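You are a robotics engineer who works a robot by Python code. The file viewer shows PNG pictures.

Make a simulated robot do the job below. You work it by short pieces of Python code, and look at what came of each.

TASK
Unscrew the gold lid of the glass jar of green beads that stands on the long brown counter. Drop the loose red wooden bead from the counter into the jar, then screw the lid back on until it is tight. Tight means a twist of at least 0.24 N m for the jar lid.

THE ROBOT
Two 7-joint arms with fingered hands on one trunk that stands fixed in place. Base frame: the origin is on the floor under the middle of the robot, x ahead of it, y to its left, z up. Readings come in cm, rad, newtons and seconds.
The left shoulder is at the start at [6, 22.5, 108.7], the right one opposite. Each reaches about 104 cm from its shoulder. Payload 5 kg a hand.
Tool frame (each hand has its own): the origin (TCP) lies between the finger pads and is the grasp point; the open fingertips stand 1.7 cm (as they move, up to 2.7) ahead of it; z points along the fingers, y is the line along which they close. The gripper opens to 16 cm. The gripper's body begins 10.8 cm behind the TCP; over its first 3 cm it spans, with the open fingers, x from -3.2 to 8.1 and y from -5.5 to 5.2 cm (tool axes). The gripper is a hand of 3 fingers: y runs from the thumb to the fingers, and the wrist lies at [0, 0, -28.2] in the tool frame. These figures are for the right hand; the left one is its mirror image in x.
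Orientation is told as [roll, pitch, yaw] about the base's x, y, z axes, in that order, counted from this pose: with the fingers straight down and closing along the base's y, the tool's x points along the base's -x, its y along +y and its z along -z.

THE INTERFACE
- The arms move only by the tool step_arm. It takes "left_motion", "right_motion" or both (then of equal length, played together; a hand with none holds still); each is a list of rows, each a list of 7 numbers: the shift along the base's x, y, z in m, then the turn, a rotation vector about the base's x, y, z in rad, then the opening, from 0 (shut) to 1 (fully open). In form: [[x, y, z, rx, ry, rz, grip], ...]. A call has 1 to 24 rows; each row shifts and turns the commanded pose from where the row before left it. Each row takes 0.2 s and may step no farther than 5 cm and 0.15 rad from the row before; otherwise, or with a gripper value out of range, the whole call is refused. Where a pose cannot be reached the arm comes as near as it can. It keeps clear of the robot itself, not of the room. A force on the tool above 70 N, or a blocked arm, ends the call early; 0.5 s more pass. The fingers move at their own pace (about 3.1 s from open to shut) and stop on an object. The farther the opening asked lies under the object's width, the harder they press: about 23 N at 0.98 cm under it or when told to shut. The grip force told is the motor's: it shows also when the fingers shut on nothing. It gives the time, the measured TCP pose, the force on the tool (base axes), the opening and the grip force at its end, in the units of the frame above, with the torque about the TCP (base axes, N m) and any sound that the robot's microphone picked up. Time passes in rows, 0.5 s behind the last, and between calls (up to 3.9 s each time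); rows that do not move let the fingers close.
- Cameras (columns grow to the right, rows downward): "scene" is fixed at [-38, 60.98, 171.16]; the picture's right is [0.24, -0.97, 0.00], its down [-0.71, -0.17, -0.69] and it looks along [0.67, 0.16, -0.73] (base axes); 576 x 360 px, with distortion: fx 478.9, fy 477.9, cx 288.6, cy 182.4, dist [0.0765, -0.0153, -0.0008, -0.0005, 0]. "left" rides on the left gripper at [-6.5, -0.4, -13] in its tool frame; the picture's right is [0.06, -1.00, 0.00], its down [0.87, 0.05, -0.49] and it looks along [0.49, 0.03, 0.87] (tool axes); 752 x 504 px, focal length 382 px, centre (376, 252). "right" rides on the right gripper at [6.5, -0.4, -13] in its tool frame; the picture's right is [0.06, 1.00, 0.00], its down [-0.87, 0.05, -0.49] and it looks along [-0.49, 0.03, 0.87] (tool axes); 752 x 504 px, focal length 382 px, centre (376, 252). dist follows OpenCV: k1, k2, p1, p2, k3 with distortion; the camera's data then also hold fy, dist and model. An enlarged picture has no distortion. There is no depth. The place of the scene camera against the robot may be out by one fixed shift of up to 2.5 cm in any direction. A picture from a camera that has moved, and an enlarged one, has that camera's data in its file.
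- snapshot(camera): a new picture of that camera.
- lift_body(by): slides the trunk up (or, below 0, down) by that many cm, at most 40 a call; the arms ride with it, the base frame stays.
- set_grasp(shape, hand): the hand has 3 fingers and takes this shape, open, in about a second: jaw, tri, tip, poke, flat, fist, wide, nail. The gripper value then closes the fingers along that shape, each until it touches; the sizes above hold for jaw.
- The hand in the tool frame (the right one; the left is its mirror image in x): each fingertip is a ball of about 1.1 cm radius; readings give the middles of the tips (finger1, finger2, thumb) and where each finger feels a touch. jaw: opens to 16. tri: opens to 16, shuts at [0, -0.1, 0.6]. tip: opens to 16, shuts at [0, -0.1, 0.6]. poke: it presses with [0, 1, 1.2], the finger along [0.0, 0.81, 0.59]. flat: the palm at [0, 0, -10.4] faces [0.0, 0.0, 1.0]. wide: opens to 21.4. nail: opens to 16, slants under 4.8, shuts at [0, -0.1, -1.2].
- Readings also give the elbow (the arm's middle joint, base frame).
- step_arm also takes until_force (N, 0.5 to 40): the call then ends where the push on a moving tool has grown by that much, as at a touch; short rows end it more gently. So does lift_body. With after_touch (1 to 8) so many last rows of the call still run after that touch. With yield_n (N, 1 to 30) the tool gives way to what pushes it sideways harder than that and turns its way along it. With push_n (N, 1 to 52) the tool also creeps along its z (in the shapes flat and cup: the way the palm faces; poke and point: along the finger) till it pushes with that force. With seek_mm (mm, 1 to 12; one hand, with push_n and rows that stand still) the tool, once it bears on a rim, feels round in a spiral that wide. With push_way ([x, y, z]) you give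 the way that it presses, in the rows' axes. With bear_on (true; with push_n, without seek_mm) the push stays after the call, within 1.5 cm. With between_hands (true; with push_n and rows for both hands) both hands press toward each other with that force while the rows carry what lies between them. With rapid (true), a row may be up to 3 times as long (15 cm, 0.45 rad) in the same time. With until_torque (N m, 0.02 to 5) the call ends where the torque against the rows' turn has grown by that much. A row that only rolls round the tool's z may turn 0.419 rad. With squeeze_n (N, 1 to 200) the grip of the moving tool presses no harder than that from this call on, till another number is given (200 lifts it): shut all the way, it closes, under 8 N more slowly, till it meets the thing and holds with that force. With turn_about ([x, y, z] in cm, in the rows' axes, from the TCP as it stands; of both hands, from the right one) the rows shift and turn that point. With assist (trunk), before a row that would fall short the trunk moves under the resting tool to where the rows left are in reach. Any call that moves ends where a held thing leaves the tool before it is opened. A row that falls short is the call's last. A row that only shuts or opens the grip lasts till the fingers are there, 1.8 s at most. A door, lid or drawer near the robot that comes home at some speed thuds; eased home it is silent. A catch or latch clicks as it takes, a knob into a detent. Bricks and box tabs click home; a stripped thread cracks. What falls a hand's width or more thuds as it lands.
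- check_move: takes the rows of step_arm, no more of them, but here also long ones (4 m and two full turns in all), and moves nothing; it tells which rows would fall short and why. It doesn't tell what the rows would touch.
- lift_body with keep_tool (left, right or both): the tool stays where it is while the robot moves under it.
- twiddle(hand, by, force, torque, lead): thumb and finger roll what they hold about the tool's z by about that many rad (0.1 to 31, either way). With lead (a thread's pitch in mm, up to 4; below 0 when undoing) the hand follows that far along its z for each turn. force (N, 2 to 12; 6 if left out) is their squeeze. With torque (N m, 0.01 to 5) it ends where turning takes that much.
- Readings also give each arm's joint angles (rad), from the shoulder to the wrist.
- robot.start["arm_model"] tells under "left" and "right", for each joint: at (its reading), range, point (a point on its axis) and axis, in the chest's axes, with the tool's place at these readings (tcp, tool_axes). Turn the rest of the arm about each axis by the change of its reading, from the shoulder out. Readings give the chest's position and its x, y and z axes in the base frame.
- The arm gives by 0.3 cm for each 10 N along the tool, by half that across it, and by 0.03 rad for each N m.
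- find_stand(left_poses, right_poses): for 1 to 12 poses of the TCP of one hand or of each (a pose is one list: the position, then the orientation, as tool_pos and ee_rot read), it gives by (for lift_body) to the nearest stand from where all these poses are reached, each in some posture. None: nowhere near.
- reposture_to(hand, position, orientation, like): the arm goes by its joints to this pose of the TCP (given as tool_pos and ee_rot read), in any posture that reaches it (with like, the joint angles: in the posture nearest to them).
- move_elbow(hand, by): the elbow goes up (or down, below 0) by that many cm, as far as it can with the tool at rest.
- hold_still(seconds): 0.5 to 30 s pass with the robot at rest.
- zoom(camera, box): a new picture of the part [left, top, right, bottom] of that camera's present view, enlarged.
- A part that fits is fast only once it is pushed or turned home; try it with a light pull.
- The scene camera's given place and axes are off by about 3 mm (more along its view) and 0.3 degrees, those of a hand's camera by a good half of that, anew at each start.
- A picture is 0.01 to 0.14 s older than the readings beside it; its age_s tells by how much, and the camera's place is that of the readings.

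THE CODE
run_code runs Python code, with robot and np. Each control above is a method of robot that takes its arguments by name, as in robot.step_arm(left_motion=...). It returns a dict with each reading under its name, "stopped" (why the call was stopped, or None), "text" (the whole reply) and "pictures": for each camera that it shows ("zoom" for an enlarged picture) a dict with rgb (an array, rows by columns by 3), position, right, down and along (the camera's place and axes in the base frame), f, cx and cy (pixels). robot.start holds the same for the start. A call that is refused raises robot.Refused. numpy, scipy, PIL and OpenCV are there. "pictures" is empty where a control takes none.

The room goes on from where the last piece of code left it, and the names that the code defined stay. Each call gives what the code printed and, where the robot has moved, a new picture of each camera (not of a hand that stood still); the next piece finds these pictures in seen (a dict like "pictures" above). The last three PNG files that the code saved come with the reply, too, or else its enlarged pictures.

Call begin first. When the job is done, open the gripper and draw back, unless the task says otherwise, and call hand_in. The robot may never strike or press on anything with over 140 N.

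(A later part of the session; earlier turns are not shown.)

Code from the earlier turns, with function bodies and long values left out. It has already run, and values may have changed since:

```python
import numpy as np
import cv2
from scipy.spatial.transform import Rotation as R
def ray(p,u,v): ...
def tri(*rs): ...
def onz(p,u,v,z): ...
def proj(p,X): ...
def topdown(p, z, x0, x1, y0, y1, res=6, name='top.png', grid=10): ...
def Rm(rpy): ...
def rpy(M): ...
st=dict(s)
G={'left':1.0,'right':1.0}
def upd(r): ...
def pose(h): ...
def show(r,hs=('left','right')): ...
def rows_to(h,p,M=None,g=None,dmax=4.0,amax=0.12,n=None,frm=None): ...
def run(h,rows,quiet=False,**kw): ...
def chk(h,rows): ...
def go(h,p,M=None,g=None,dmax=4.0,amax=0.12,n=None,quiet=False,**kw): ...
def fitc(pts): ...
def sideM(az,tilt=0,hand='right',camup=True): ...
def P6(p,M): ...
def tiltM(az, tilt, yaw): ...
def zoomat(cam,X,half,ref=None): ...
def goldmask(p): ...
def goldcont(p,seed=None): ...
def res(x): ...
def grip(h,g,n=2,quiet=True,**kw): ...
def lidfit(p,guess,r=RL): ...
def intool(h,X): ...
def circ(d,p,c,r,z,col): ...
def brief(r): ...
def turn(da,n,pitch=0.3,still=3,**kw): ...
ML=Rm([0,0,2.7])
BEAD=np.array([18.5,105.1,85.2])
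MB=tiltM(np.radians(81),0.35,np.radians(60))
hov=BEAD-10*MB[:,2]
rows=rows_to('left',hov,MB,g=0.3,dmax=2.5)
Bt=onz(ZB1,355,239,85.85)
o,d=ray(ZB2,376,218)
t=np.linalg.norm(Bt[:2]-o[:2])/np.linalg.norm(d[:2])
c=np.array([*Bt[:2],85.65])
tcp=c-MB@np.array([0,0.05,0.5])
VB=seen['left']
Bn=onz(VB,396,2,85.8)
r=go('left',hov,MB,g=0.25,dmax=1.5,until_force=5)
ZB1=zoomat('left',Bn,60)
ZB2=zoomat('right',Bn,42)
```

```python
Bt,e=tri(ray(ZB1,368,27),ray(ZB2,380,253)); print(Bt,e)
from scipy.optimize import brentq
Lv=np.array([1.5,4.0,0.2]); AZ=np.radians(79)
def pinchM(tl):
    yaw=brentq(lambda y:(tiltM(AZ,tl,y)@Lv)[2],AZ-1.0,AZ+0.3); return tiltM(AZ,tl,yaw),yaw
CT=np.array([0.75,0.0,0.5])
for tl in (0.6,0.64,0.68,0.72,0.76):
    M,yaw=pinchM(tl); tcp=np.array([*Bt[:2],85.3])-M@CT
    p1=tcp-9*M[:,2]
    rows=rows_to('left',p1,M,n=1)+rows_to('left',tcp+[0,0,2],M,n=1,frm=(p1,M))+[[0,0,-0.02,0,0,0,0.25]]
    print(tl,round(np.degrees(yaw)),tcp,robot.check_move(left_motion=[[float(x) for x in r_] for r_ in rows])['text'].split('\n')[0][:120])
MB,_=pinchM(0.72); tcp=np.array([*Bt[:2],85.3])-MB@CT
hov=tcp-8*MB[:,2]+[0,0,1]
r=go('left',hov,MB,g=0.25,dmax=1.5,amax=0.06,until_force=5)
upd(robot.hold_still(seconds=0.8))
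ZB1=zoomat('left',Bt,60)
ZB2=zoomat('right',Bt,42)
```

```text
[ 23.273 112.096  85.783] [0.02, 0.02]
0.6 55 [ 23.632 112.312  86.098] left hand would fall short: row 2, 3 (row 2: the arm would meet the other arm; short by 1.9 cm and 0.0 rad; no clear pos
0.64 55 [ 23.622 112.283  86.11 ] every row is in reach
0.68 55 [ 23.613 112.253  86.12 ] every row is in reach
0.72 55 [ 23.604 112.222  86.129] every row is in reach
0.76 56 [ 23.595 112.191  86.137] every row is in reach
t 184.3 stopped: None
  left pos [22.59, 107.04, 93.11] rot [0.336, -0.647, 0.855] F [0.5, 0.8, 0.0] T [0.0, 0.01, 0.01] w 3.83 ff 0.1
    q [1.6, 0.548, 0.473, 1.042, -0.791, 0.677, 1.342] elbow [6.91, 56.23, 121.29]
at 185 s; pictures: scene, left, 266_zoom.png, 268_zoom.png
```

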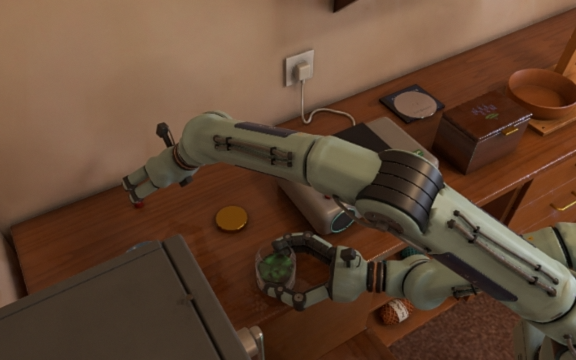

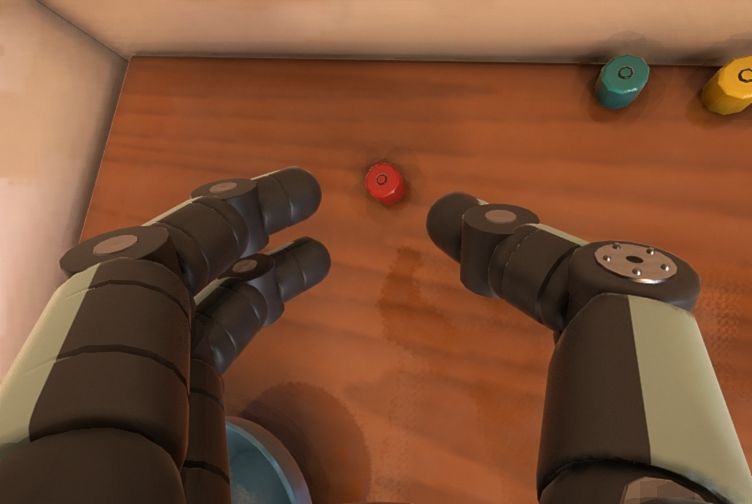

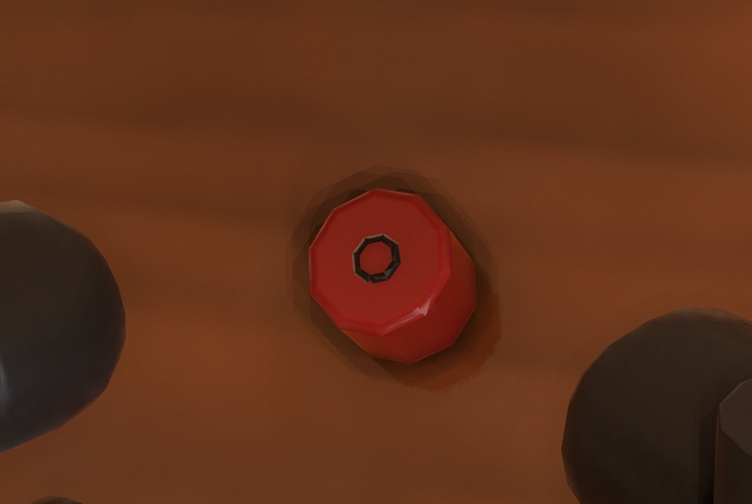

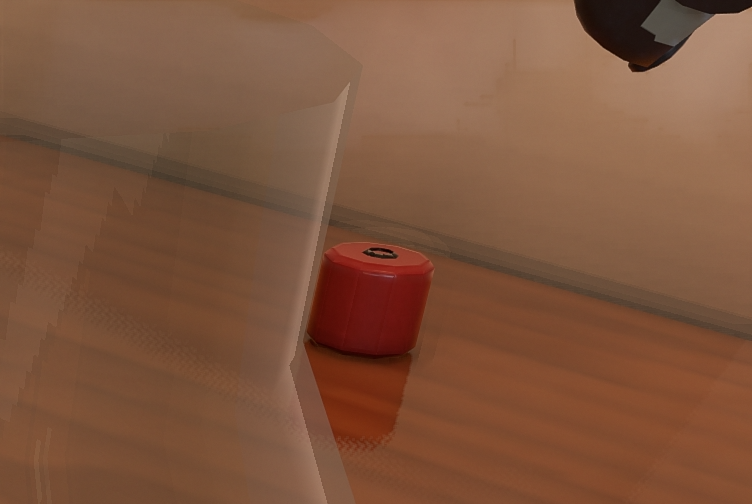

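```python
print(tri(ray(ZB1,376,259),ray(ZB2,380,253)), onz(ZB1,376,259,85.78))
def redc(cam='left',z=85.0):
    p=robot.snapshot(camera=cam)['pictures'][cam]
    a=p['rgb'].astype(float)
    m=((a[...,0]>70)&(a[...,1]<0.3*a[...,0])&(a[...,2]>0.55*a[...,1])).astype(np.uint8)
    n,l,stt,cen=cv2.connectedComponentsWithStats(m)
    if n<2: return None
    i=1+np.argmax(stt[1:,4]); return onz(p,*cen[i],z),int(stt[i,4]),cen[i]
b0=redc(); print(b0)
Bt[:2]=(Bt[:2]+onz(ZB1,376,259,85.78)[:2])/2
tcp=np.array([*Bt[:2],85.3])-MB@CT
for tgt in (tcp-3*MB[:,2]+[0,0,2],tcp+[0,0,2.4],tcp+[0,0,0.9]):
    r=go('left',tgt,MB,g=0.25,dmax=0.6,until_force=3)
    b=redc(); print(b,r.get('left_touch'))
    if r['stopped'] or b is None or np.linalg.norm(b[0]-b0[0])>0.8: break
ZB3=zoomat('left',Bt,110)
ZB4=zoomat('right',Bt+[0,0,1],55)
```

```text
(array([ 23.264, 112.04 ,  85.794]), [0.02, 0.02]) [ 23.244 112.053  85.78 ]
(array([ 23.277, 112.067,  85.   ]), 877, array([385.505, 183.218]))
t 187.3 stopped: None
  left pos [23.01, 110.22, 90.34] rot [0.339, -0.646, 0.853] F [-0.1, 0.2, 0.5] T [0.0, -0.02, -0.01] w 3.83 ff 0.0
    q [1.566, 0.684, 0.499, 0.85, -0.846, 0.747, 1.283] elbow [8.18, 58.63, 116.12]
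(array([ 23.238, 112.059,  85.   ]), 1093, array([391.187, 220.519])) None
t 188.9 stopped: None
  left pos [23.64, 112.22, 88.47] rot [0.338, -0.643, 0.856] F [0.3, -0.5, 0.9] T [0.0, -0.01, 0.0] w 3.83 ff 0.1
    q [1.517, 0.789, 0.49, 0.677, -0.853, 0.812, 1.208] elbow [9.84, 60.2, 112.15]
(array([ 23.037, 112.108,  85.   ]), 1007, array([390.925, 255.937])) None
t 190.0 stopped: None
  left pos [23.73, 112.12, 87.08] rot [0.34, -0.656, 0.845] F [0.4, 0.7, 0.7] T [-0.03, -0.02, 0.01] w 3.83 ff 0.1
    q [1.532, 0.785, 0.489, 0.737, -0.843, 0.737, 1.248] elbow [8.96, 60.37, 112.79]
(array([ 23.213, 112.044,  85.   ]), 645, array([379.961, 251.465])) None
at 190 s; pictures: scene, left, 278_zoom.png, 280_zoom.png
```

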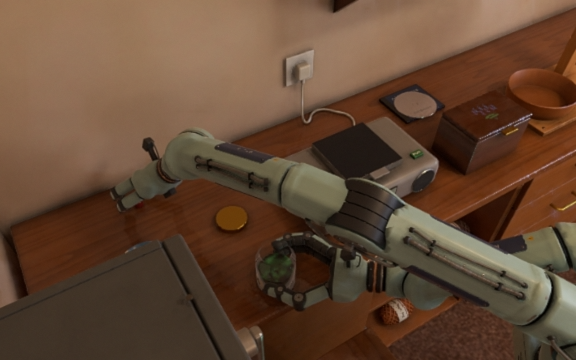

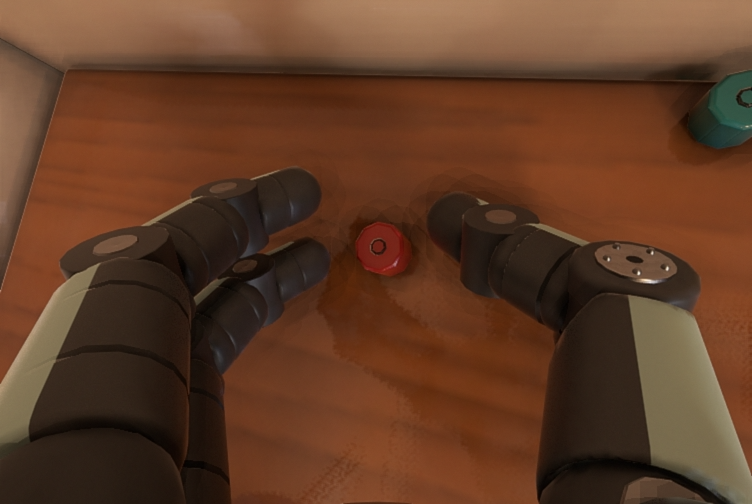

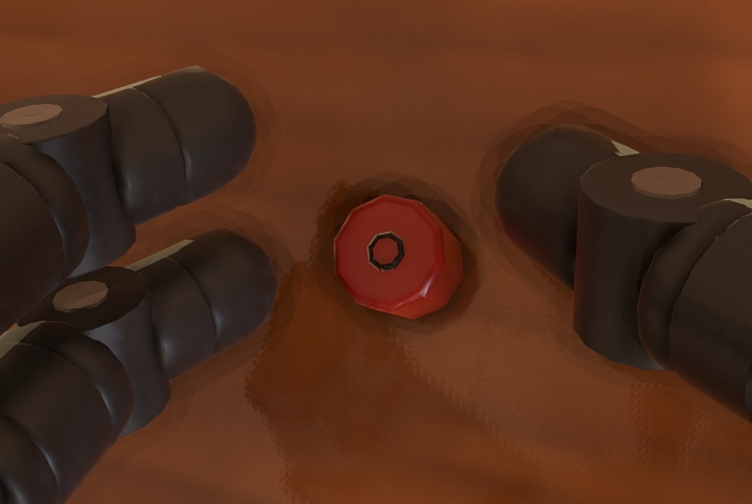

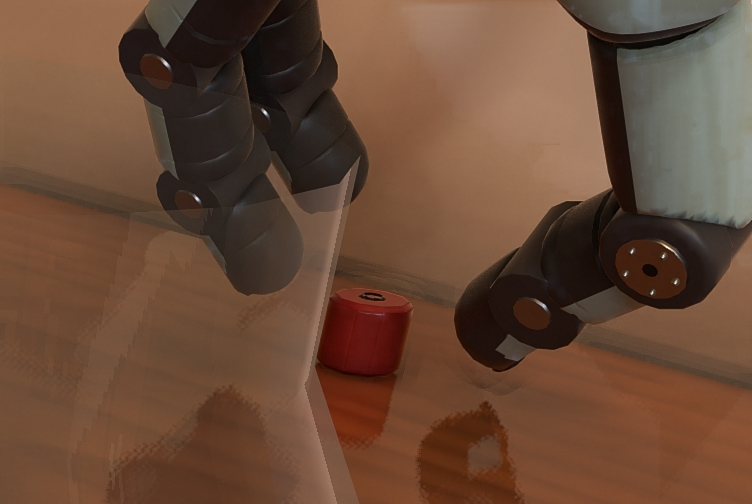

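```python
Bt3=onz(ZB3,385,251,85.78); print(Bt3, intool('left',[*Bt3[:2],85.78]))
r=grip('left',0.185,n=2); print(r['left_gripper_width'],r['left_fingertips'],r.get('left_touch'))
p,M=pose('left'); ft=[p+M@np.array(v) for v in r['left_fingertips']]; print(np.array(ft))
mid=(ft[1]+ft[2])/2; d=Bt3[:2]-mid[:2]; print('offset',d)
run('left',[[d[0]/100,d[1]/100,0,0,0,0,0.185]],quiet=True)
r=run('left',[[0,0,-0.0008,0,0,0,0.185]]*16,until_force=2.5)
r=upd(robot.hold_still(seconds=0.8)); print(r['left_tool_pos'],r.get('left_mean force'),r.get('left_touch'),r['left_fingertips'])
ZB3=zoomat('left',Bt,80)
ZB4=zoomat('right',Bt+[0,0,0.5],42)
```

```text
[ 23.382 112.029  85.78 ] [ 1.029 -0.094  0.866]
2.87 [[-1.48, 2.49, 0.56], [1.55, 2.5, 0.61], [0.04, -2.65, 0.51]] None
[[ 22.48  114.581  88.262]
 [ 20.885 112.823  86.38 ]
 [ 25.993 111.214  86.014]]
offset [-0.056  0.011]
t 194.0 stopped: stopped in row 9 (left hand): the force on the tool changed by as much as was asked; the commanded pose now lies on the row's line, as far along as the tool got
  left pos [23.71, 112.22, 86.72] rot [0.338, -0.659, 0.846] F [0.0, 1.1, 1.5] T [-0.02, -0.04, 0.03] w 3.0 ff 0.0
    q [1.532, 0.792, 0.487, 0.733, -0.84, 0.731, 1.248] elbow [8.88, 60.31, 112.16]
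[23.67, 112.23, 86.76] [-0.36, 0.11, 1.6] [None, None, [0.71, -3.03, 1.91]] [[-1.48, 2.49, 0.56], [1.55, 2.5, 0.61], [-0.02, -2.71, 0.52]]
at 195 s; pictures: scene, left, 287_zoom.png, 289_zoom.png
```

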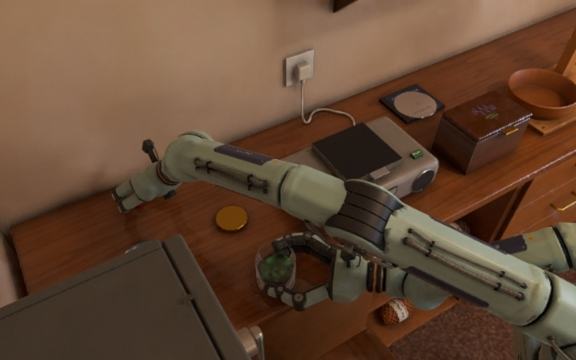

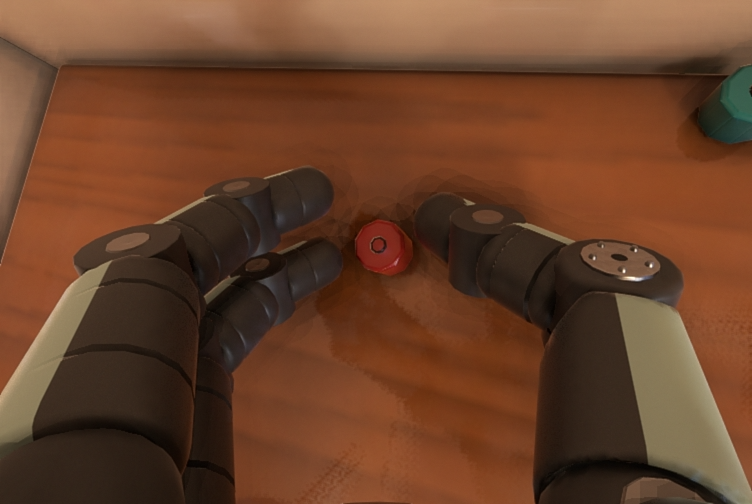

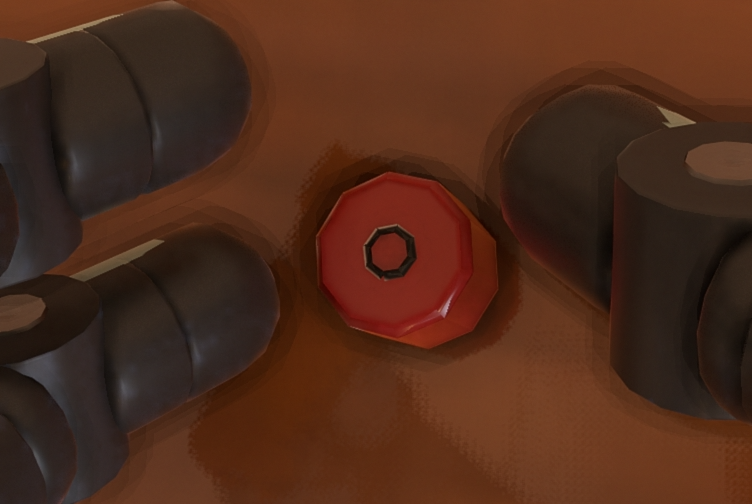

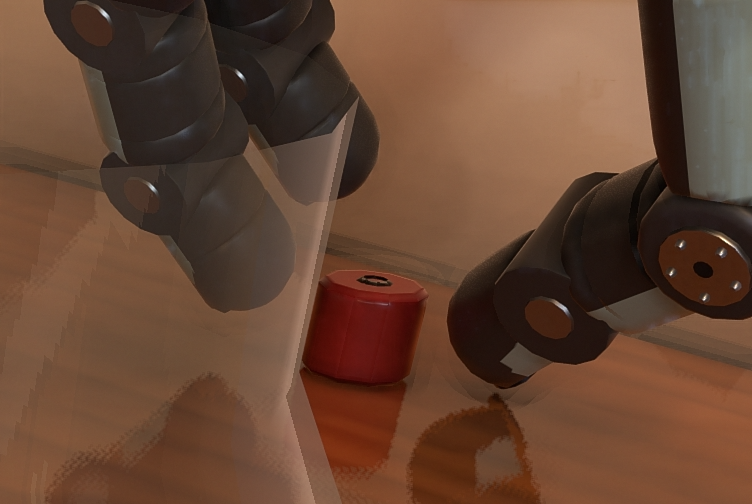

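```python
run('left',[[0,0,0.003,0,0,0,0.185]],quiet=True)
p,M=pose('left'); ft=[p+M@np.array(v) for v in st['left_fingertips']]
d=ft[1]-ft[2]; d[2]=0; d/=np.linalg.norm(d); ax=np.cross([0,0,1],d)
Rr=R.from_rotvec(ax*0.11).as_matrix()
piv=ft[2]-[0,0,0.3]
p2=piv+Rr@(p-piv)+0.15*ax; M2=Rr@M
print(p,p2)
r=go('left',p2,M2,g=0.185,n=4)
r=run('left',[[0,0,-0.0006,0,0,0,0.185]]*14,until_force=2.5)
r=upd(robot.hold_still(seconds=0.8)); print(r['left_tool_pos'],r.get('left_mean force'),r.get('left_touch'),r['left_fingertips'])
ZB3=zoomat('left',Bt,80)
ZB4=zoomat('right',Bt+[0,0,0.5],42)
```

```text
[ 23.56 112.24  86.81] [ 23.38  112.143  86.517]
t 196.8 stopped: None
  left pos [23.47, 112.34, 86.58] rot [0.209, -0.694, 0.928] F [-0.6, -0.3, -0.5] T [0.02, -0.03, -0.01] w 2.83 ff 0.1
    q [1.592, 0.815, 0.574, 0.702, -0.752, 0.756, 1.169] elbow [7.62, 60.62, 111.33]
t 198.5 stopped: stopped in row 6 (left hand): the force on the tool changed by as much as was asked; the commanded pose now lies on the row's line, as far along as the tool got
  left pos [23.4, 112.29, 86.37] rot [0.209, -0.694, 0.928] F [1.1, -0.3, 1.2] T [-0.02, 0.03, -0.01] w 2.84 ff 0.1
    q [1.593, 0.815, 0.574, 0.707, -0.749, 0.75, 1.173] elbow [7.6, 60.63, 111.27]
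[23.4, 112.22, 86.35] [-0.09, 0.05, 0.47] None [[-1.48, 2.49, 0.56], [1.55, 2.5, 0.61], [-0.01, -2.59, 0.4]]
at 199 s; pictures: scene, left, 296_zoom.png, 298_zoom.png
```

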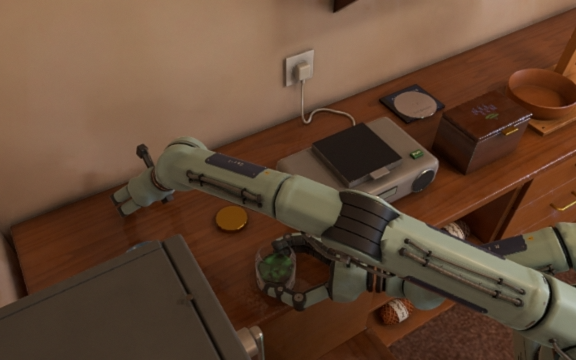

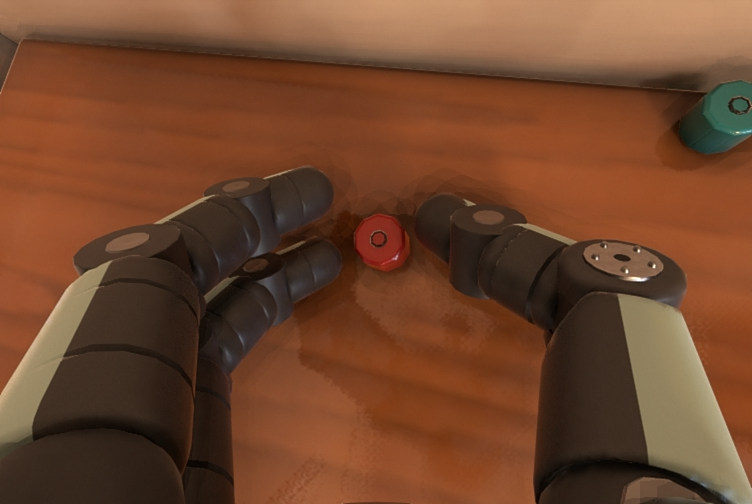

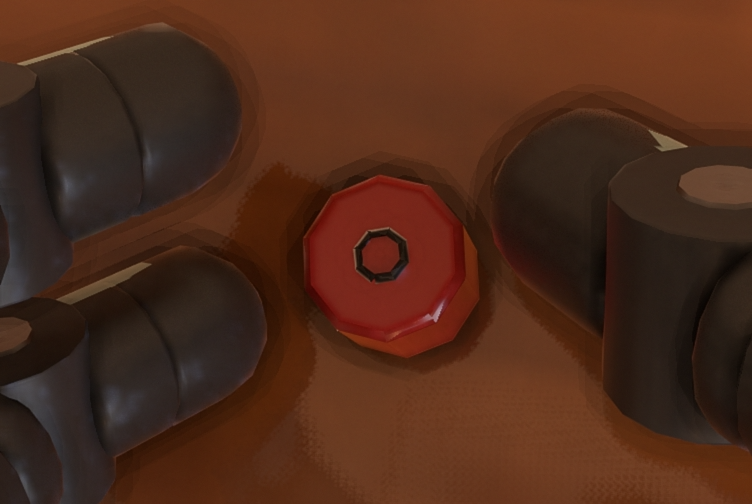

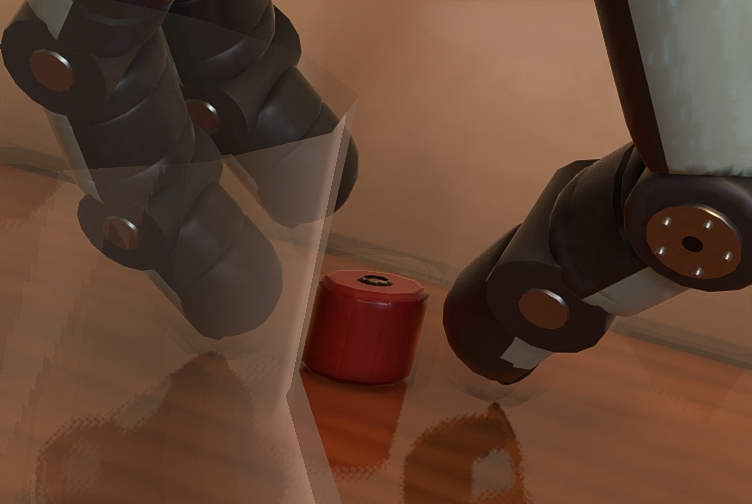

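```python
r=run('left',[[0,0,-0.0012,0,0,0,0.185]]+[[0,0,0,0,0,0,0.185]]*3); print(r.get('left_mean force'),r.get('left_touch'))
r=run('left',[[0,0,0,0,0,0,0.0]]*4,squeeze_n=6); print(r.get('left_mean force'),r.get('left_touch'),r['left_fingertips'])
ZB4=zoomat('right',Bt+[0,0,0.5],42)
if r['left_gripper_width']>1.0:
    r=run('left',[[0,-0.001,0.0025,0,0,0,0.0]]*4+[[0,0,0,0,0,0,0]]*3); print(r.get('left_mean force'),r.get('left_touch'),r['left_fingertips'])
ZB3=zoomat('left',Bt+[0,0,1],80)
ZB4=zoomat('right',Bt+[0,0,0.5],42)
```

```text
t 200.4 stopped: None
  left pos [23.37, 112.27, 86.3] rot [0.213, -0.695, 0.927] F [-0.8, -0.7, 2.7] T [0.02, 0.11, 0.05] w 3.1 ff 0.0
    q [1.592, 0.813, 0.571, 0.71, -0.75, 0.747, 1.176] elbow [7.2, 60.87, 111.52]
[0.07, -0.16, 2.24] [None, [2.14, 2.43, 1.82], None]
t 202.1 stopped: None
  left pos [23.44, 112.38, 86.48] rot [0.217, -0.696, 0.925] F [-1.1, 0.1, 3.5] T [0.06, 0.11, -0.01] w 0.9 ff 6.3
    q [1.592, 0.813, 0.571, 0.709, -0.75, 0.745, 1.175] elbow [7.48, 60.9, 111.52]
[-1.06, 0.04, 3.97] [None, [1.67, 1.52, 1.3], [0.34, -0.52, 0.5]] [[-1.44, 0.71, 0.48], [1.5, 2.07, 0.7], [-0.04, -1.5, 0.41]]
at 202 s; pictures: scene, left, 303_zoom.png, 305_zoom.png, 307_zoom.png
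```

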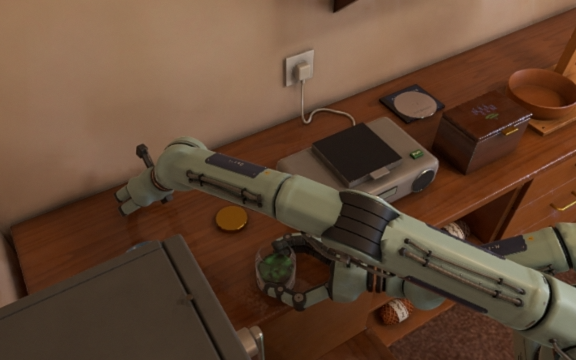

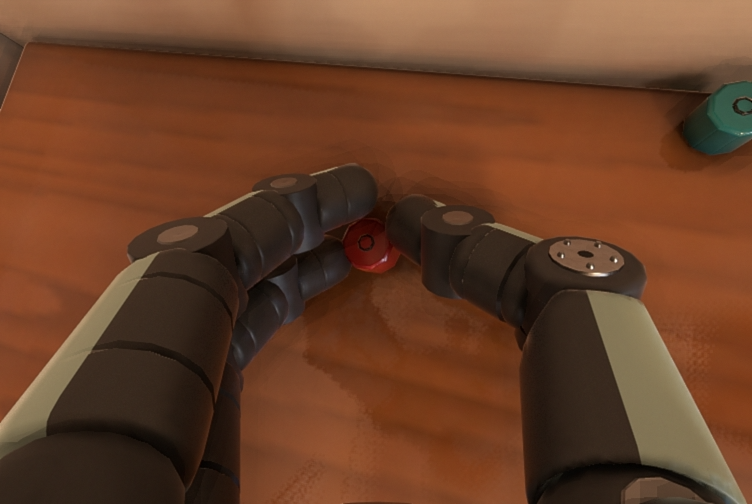

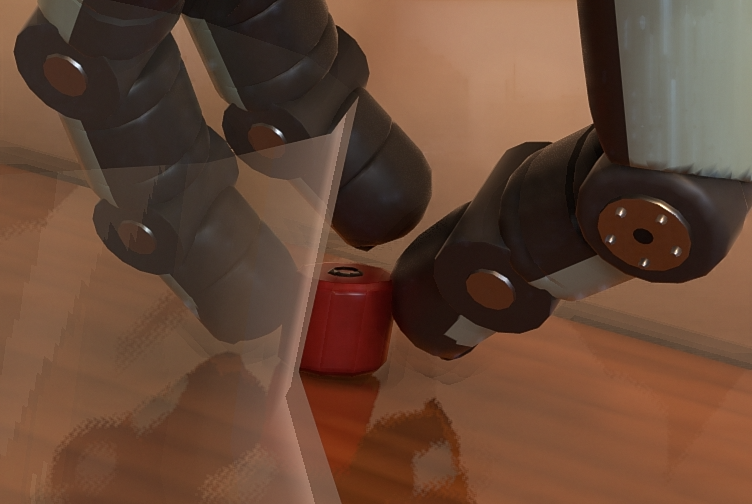

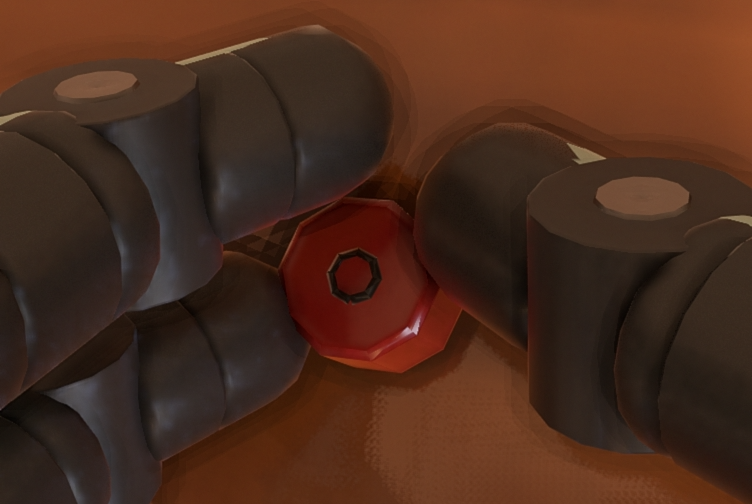

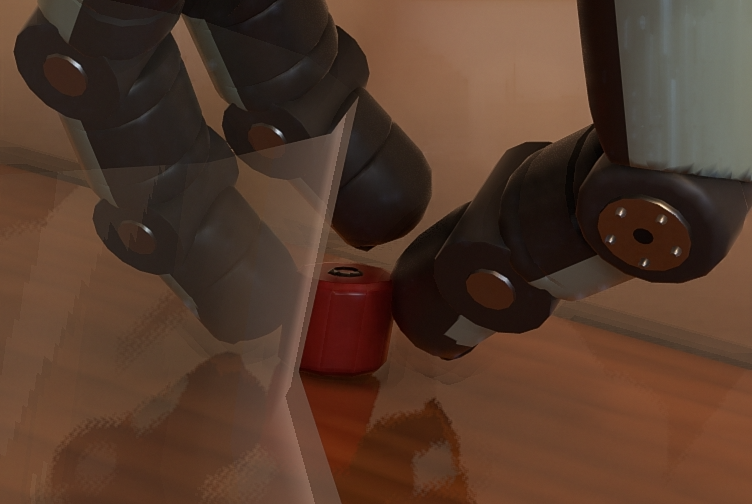

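```python
r=run('left',[[0,0,0.0015,0,0,0,0.0]]*2+[[0,-0.001,0.0025,0,0,0,0.0]]*3+[[0,0,0,0,0,0,0]]*5); print(r.get('left_mean force'),r.get('left_touch'),r['left_fingertips'])
ZB3=zoomat('left',Bt+[0,0,1],80)
ZB4=zoomat('right',Bt+[0,0,0.5],42)
```

```text
t 204.2 stopped: None
  left pos [23.38, 112.01, 87.42] rot [0.209, -0.693, 0.928] F [0.4, 0.1, 0.4] T [0.0, 0.01, -0.04] w 0.82 ff 3.1
    q [1.595, 0.792, 0.571, 0.724, -0.744, 0.756, 1.175] elbow [7.55, 60.59, 112.28]
[-0.17, 0.13, -0.12] [None, [1.3, 1.11, 0.62], [0.3, -0.6, 0.45]] [[-1.55, 0.89, 0.56], [1.53, 1.97, 0.68], [0.01, -1.52, 0.52]]
at 204 s; pictures: scene, left, 311_zoom.png, 313_zoom.png
```

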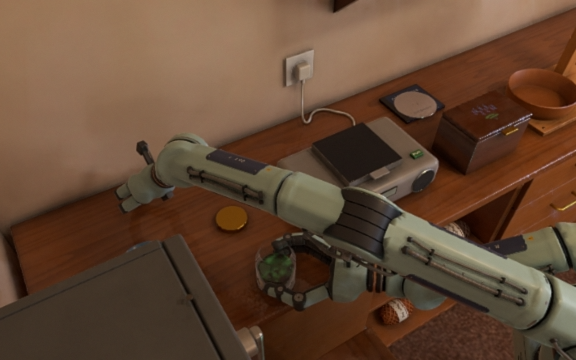

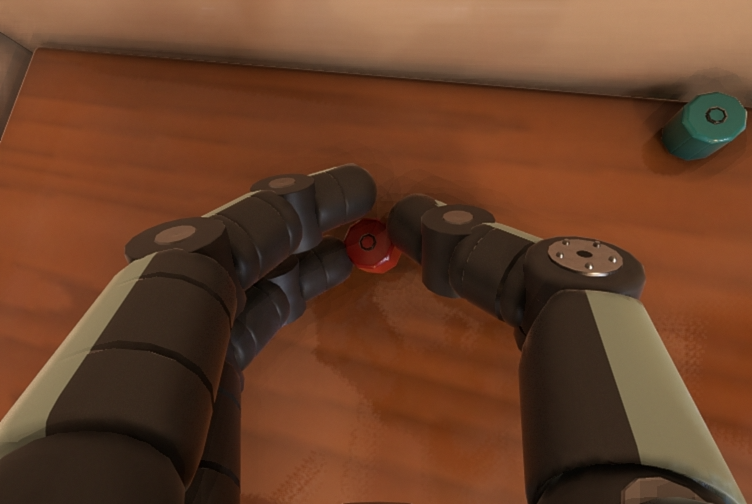

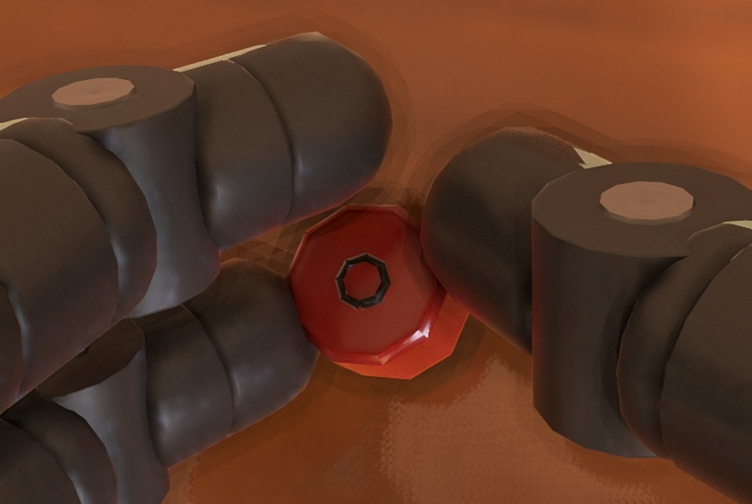

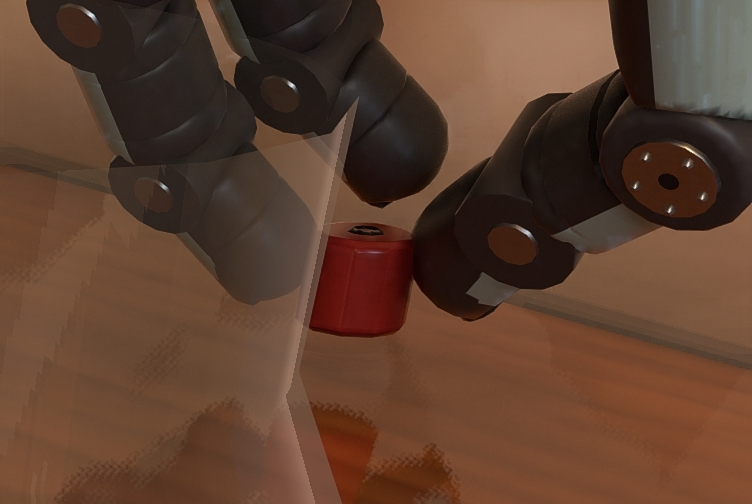

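```python
p,M=pose('left')
MV=Rm([0,0,0.95])
r=go('left',[21,103,90],M,g=0,dmax=1.2)
print(r.get('left_touch'))
if not r['stopped']:
    r=go('left',[17,88,99.5],MV,g=0,dmax=1.2,amax=0.05); print(r.get('left_touch'),r['left_fingertips'])
ZB3=zoomat('left',pose('left')[0]+pose('left')[1]@np.array([1.2,0.2,1]),80)
```

```text
t 206.5 stopped: None
  left pos [21.08, 102.8, 89.92] rot [0.208, -0.696, 0.928] F [0.6, 0.9, -0.1] T [-0.02, 0.0, 0.02] w 0.82 ff 3.1
    q [1.773, 0.466, 0.569, 1.314, -0.62, 0.449, 1.382] elbow [4.01, 53.86, 124.07]
[None, [1.19, 1.2, 0.5], [0.27, -0.65, 0.52]]
t 210.0 stopped: None
  left pos [17.08, 88.18, 99.49] rot [0.001, -0.001, 0.949] F [-0.3, -0.4, 0.6] T [0.02, -0.02, -0.02] w 0.75 ff 2.8
    q [1.593, 0.471, 0.487, 0.792, -0.969, 1.934, 0.641] elbow [7.4, 54.12, 123.52]
[None, [1.21, 1.11, 0.7], [0.25, -0.55, 0.46]] [[-1.55, 0.89, 0.56], [1.48, 2.08, 0.66], [0.01, -1.52, 0.52]]
at 210 s; pictures: scene, left, 318_zoom.png
```

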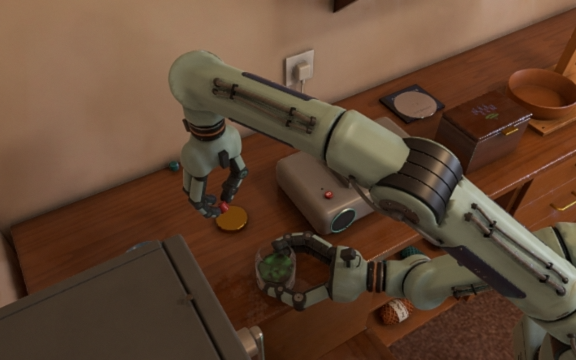

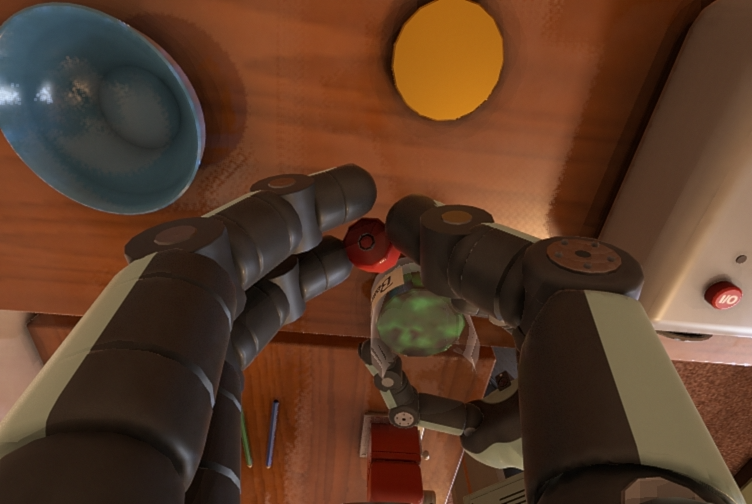

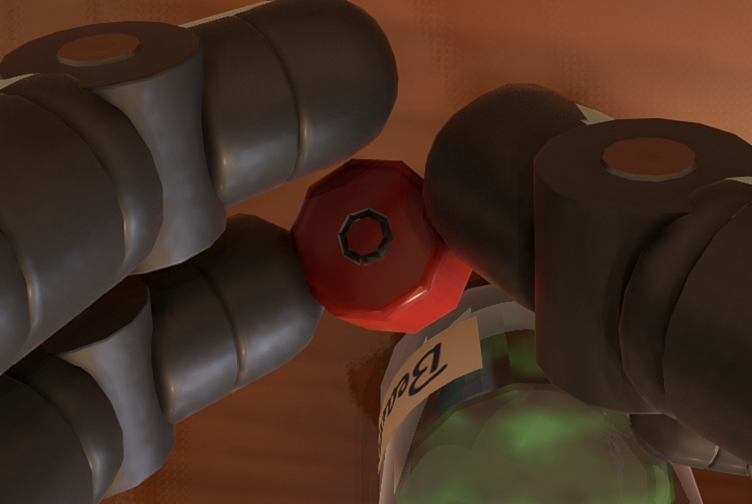

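```python
JAR=np.array([11.33,75.45])
off=MV@np.array([1.15,0.15,1.0])
xy=JAR-off[:2]
r=go('left',[*xy,99.3],MV,g=0,dmax=1.2)
r=go('left',[*xy,97.4],MV,g=0,dmax=0.6,until_force=4); print(r.get('left_touch'))
upd(robot.hold_still(seconds=0.5))
ZR=zoomat('right',[*JAR,94.5],130)
zoomat('scene',[*JAR,96],32);
```

```text
t 212.8 stopped: None
  left pos [12.17, 76.33, 99.34] rot [-0.001, 0.001, 0.949] F [-0.4, 0.3, 0.4] T [0.01, -0.02, -0.03] w 0.69 ff 3.0
    q [1.904, 0.063, 0.52, 1.466, -0.541, 1.522, 0.698] elbow [6.16, 42.1, 133.93]
t 214.0 stopped: None
  left pos [12.09, 76.22, 97.3] rot [-0.001, 0.001, 0.949] F [-0.4, 0.1, 0.2] T [0.0, -0.01, -0.01] w 0.69 ff 2.9
    q [1.899, 0.072, 0.513, 1.51, -0.522, 1.459, 0.724] elbow [6.03, 42.52, 133.87]
[None, [1.12, 1.23, 0.64], [0.33, -0.6, 0.63]]
at 215 s; pictures: scene, left, 324_zoom.png, 326_zoom.png
```

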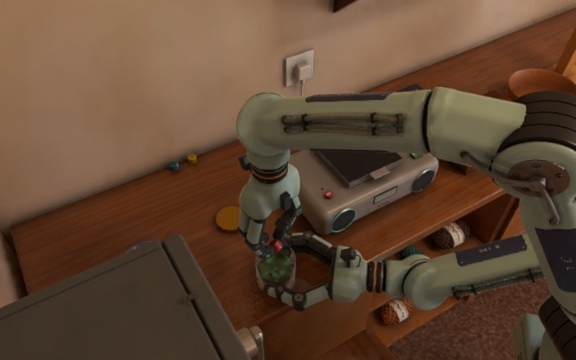

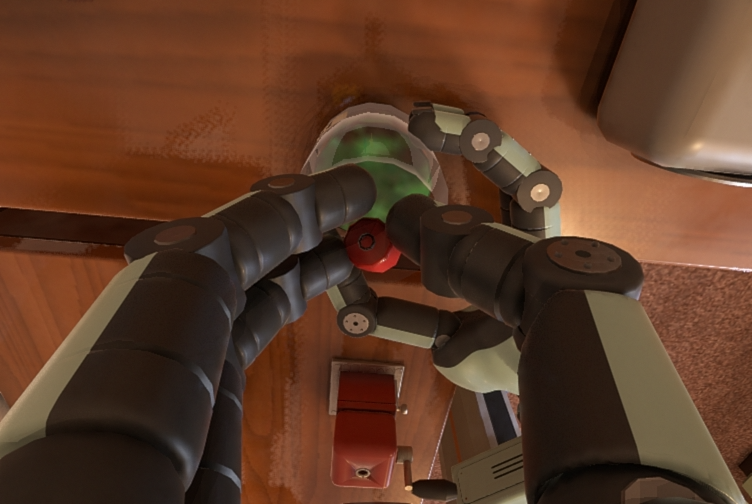

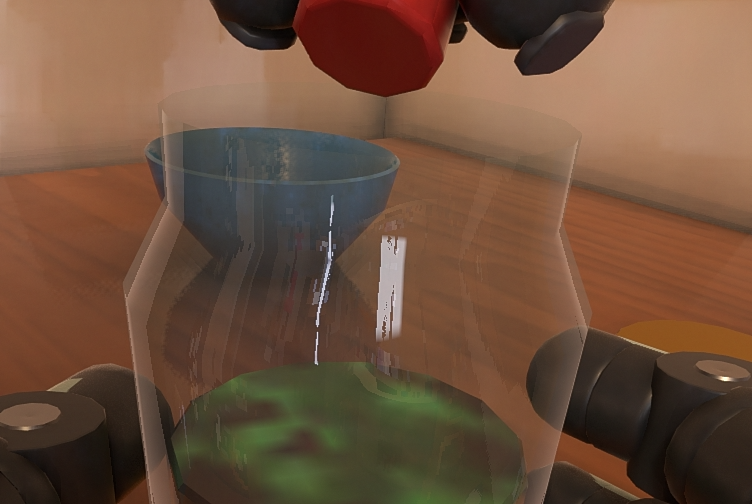

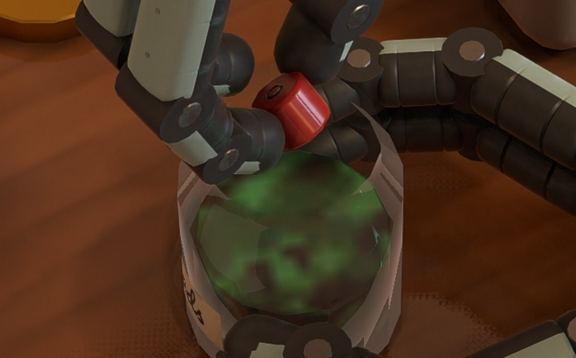

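```python
r=grip('left',0.25,n=3,quiet=False); print([l for l in r['text'].split('\n') if 'sound' in l.lower() or 'heard' in l.lower()])
r=go('left',[*xy,103],MV,g=0.25,dmax=2)
upd(robot.hold_still(seconds=0.8))
ZR=zoomat('right',[*JAR,90.5],190)
zoomat('left',[*JAR,91],90);
```

```text
t 216.5 stopped: None
  left pos [12.09, 76.23, 97.32] rot [-0.001, 0.001, 0.949] F [-0.6, 0.1, -0.4] T [0.01, 0.0, -0.01] w 3.83 ff 0.0
    q [1.899, 0.072, 0.513, 1.51, -0.522, 1.459, 0.724] elbow [6.03, 42.52, 133.87]
[]
t 217.6 stopped: None
  left pos [12.2, 76.42, 103.16] rot [0.0, -0.002, 0.957] F [-0.5, 0.6, 0.1] T [0.0, 0.03, 0.01] w 3.83 ff 0.1
    q [1.876, 0.045, 0.492, 1.379, -0.581, 1.651, 0.644] elbow [6.21, 41.48, 134.46]
at 218 s; pictures: scene, left, 332_zoom.png, 334_zoom.png
```

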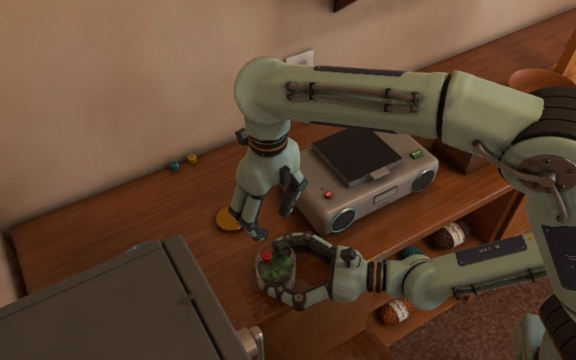

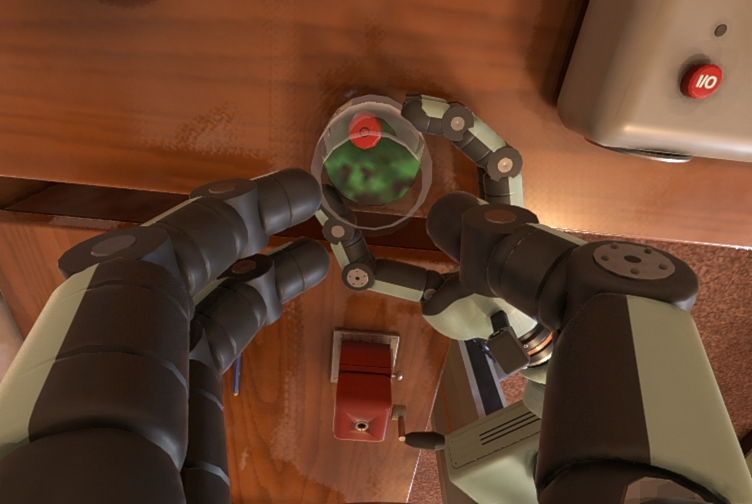

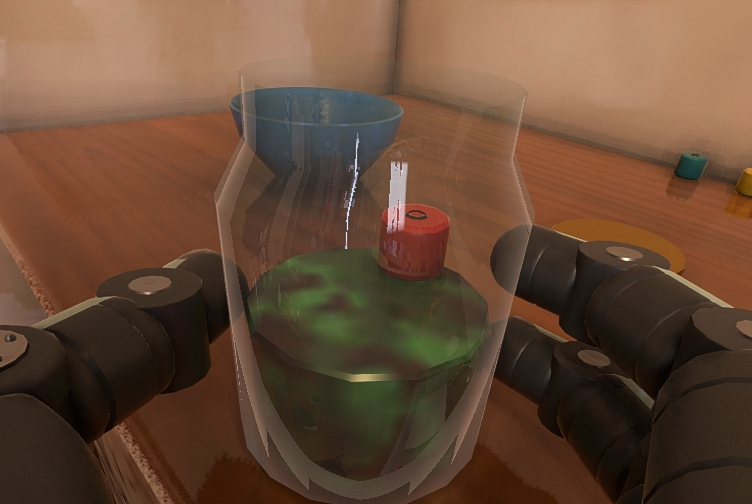

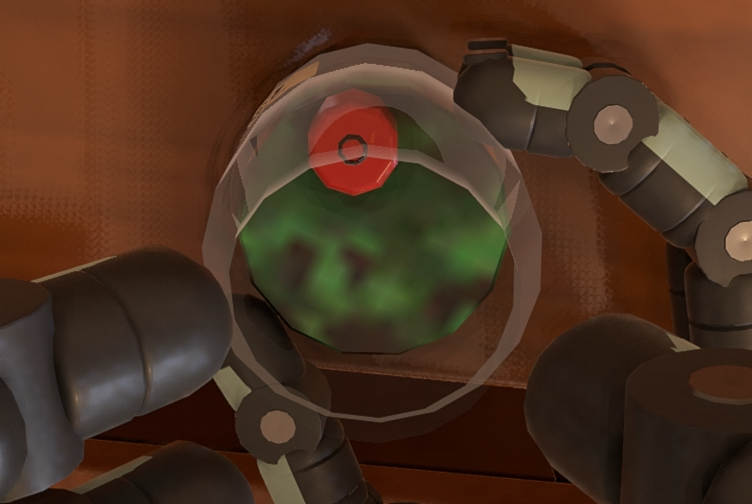

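```python
ZJ=zoomat('left',[*JAR,94.7],90)
go('left',[18,83,103],Rm([0,0,1.8]),g=0.25,dmax=2,quiet=True)
upd(robot.set_grasp(shape='tri',hand='left')); G['left']=1.0
LP=np.array([24.03,89.25])
rows=rows_to('left',[*LP,92],ML,g=0.56,dmax=2)
t=chk('left',rows)
r=run('left',rows)
upd(robot.hold_still(seconds=0.8))
z=zoomat('left',[*LP,85.3],100)
X,e=lidfit(z,[*LP,85.3]); print(X,e)
r=go('left',[*LP,86.8],ML,g=0.56,dmax=1,until_force=4)
z=zoomat('left',[*LP,85.3],160)
X,e=lidfit(z,[*LP,85.3]); print(X,e,intool('left',X))
```

```text
every row is in reach
left fingertips at the last pose, as now bent (base frame): [[18.9, 82.2, 91.4], [21.6, 81.0, 91.4], [27.8, 97.7, 91.5]]
t 223.5 stopped: None
  left pos [24.0, 89.38, 92.09] rot [0.001, -0.003, 2.709] F [0.4, 0.4, 0.4] T [0.02, -0.01, 0.01] w 8.78 ff 0.2
    q [1.415, 0.572, 0.361, 0.801, -0.894, 1.775, 2.569] elbow [11.0, 56.39, 119.96]
[23.879 89.307 85.07 ] 0.015
t 226.7 stopped: None
  left pos [24.18, 89.46, 86.79] rot [0.0, -0.004, 2.7] F [-0.3, 0.4, 0.5] T [-0.06, -0.03, -0.01] w 8.91 ff 0.1
    q [1.438, 0.595, 0.365, 0.909, -0.827, 1.607, 2.648] elbow [10.75, 56.77, 119.19]
[23.984 89.183 84.939] 0.018 [-0.051  0.334  1.851]
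at 227 s; pictures: scene, left, 337_zoom.png, 344_zoom.png, 347_zoom.png
```

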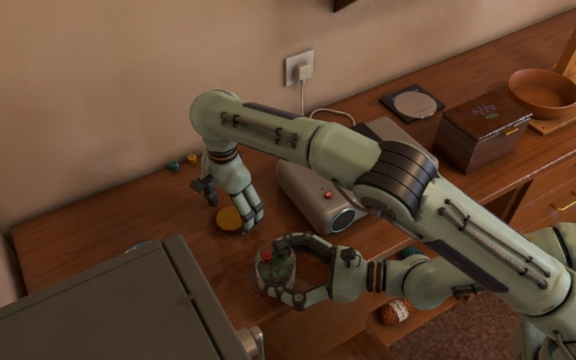

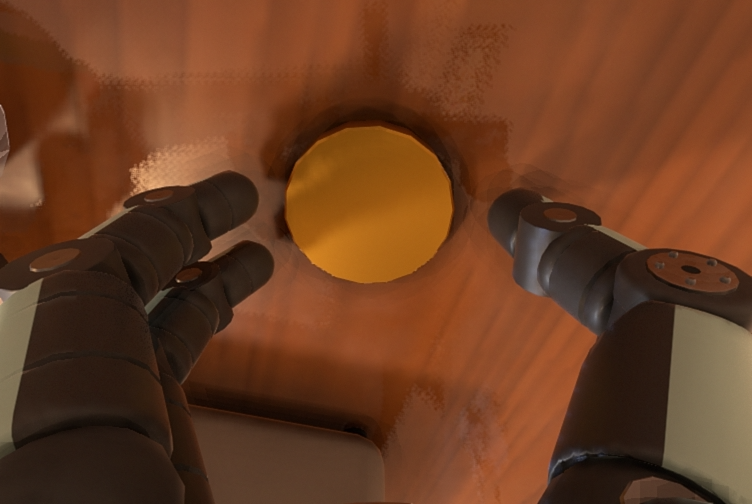

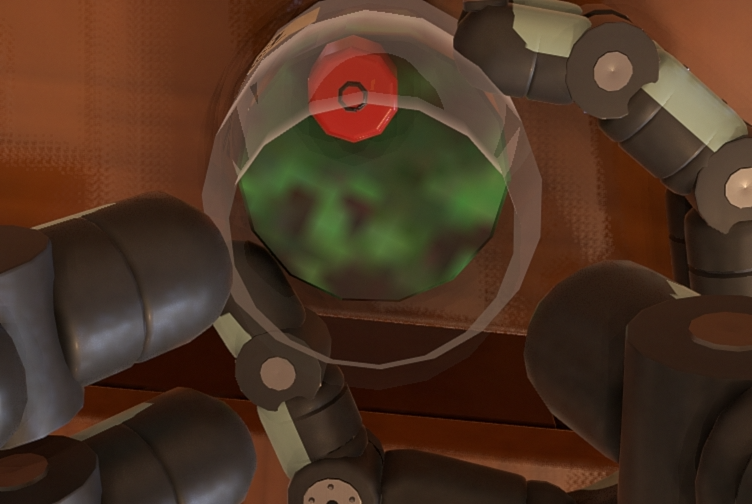

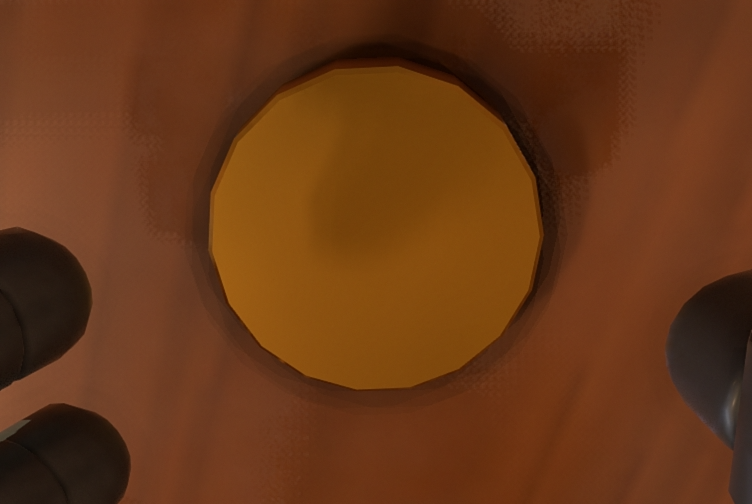

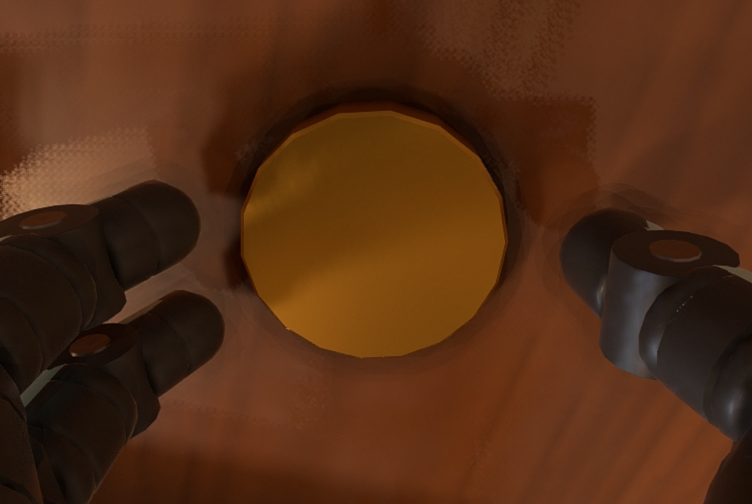

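```python
d=ML@np.array([-0.03,0.28,0])
run('left',[[d[0]/100,d[1]/100,-0.004,0,0,0,0.5]]+[[0,0,0,0,0,0,0.5]],quiet=True)
for k in range(4):
    r=run('left',[[0,0,-0.0006,0,0,0,0.5]]*10,until_force=2.5,quiet=True)
    r=upd(robot.hold_still(seconds=0.8)); print(r['left_tool_pos'],r.get('left_mean force'),r.get('left_touch'))
    if r['left_mean force'][2]>0.7: break
r=run('left',[[0,0,0,0,0,0,0.0]]*4,squeeze_n=8); print(r.get('left_mean force'),r.get('left_touch'),r['left_fingertips'])
r=run('left',[[0,0,0.002,0,0,0,0.0]]*6+[[0,0,0,0,0,0,0]]*3); print(r.get('left_mean force'),r.get('left_touch'),r['left_fingertips'])
z=zoomat('left',pose('left')[0]-[0,0,0.7],160)
X,e=lidfit(z,pose('left')[0]-[0,0,0.7]); print(X,e,intool('left',X))
zoomat('scene',[*LP,87],32);
```

```text
[23.79, 89.09, 85.94] [0.1, -0.28, 0.71] [[-1.17, 5.18, 1.92], None, None]
t 232.1 stopped: None
  left pos [23.78, 89.09, 85.95] rot [0.0, -0.004, 2.698] F [-0.4, -0.1, 0.8] T [-0.05, 0.04, 0.01] w 6.34 ff 8.0
    q [1.45, 0.586, 0.367, 0.953, -0.808, 1.564, 2.669] elbow [10.39, 56.4, 119.84]
[-0.08, -0.29, 0.77] [[-1.23, 3.48, 0.62], [1.41, 3.66, 0.85], [-0.16, -3.32, 0.6]] [[-1.5, 4.2, 0.62], [1.47, 4.35, 0.61], [-0.08, -4.34, 0.49]]
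t 234.0 stopped: None
  left pos [23.84, 89.21, 87.08] rot [-0.001, -0.004, 2.698] F [0.3, 0.3, -0.4] T [-0.03, 0.04, -0.02] w 6.34 ff 8.3
    q [1.47, 0.585, 0.412, 0.934, -0.85, 1.6, 2.663] elbow [10.08, 56.64, 119.91]
[-0.13, -0.21, 0.12] [[-1.25, 3.4, 0.58], [1.39, 3.5, 0.6], [-0.06, -3.3, 0.58]] [[-1.5, 4.2, 0.62], [1.47, 4.35, 0.61], [-0.08, -4.34, 0.49]]
[23.861 88.872 86.227] 0.017 [0.168 0.297 0.852]
at 234 s; pictures: scene, left, 355_zoom.png, 357_zoom.png
```

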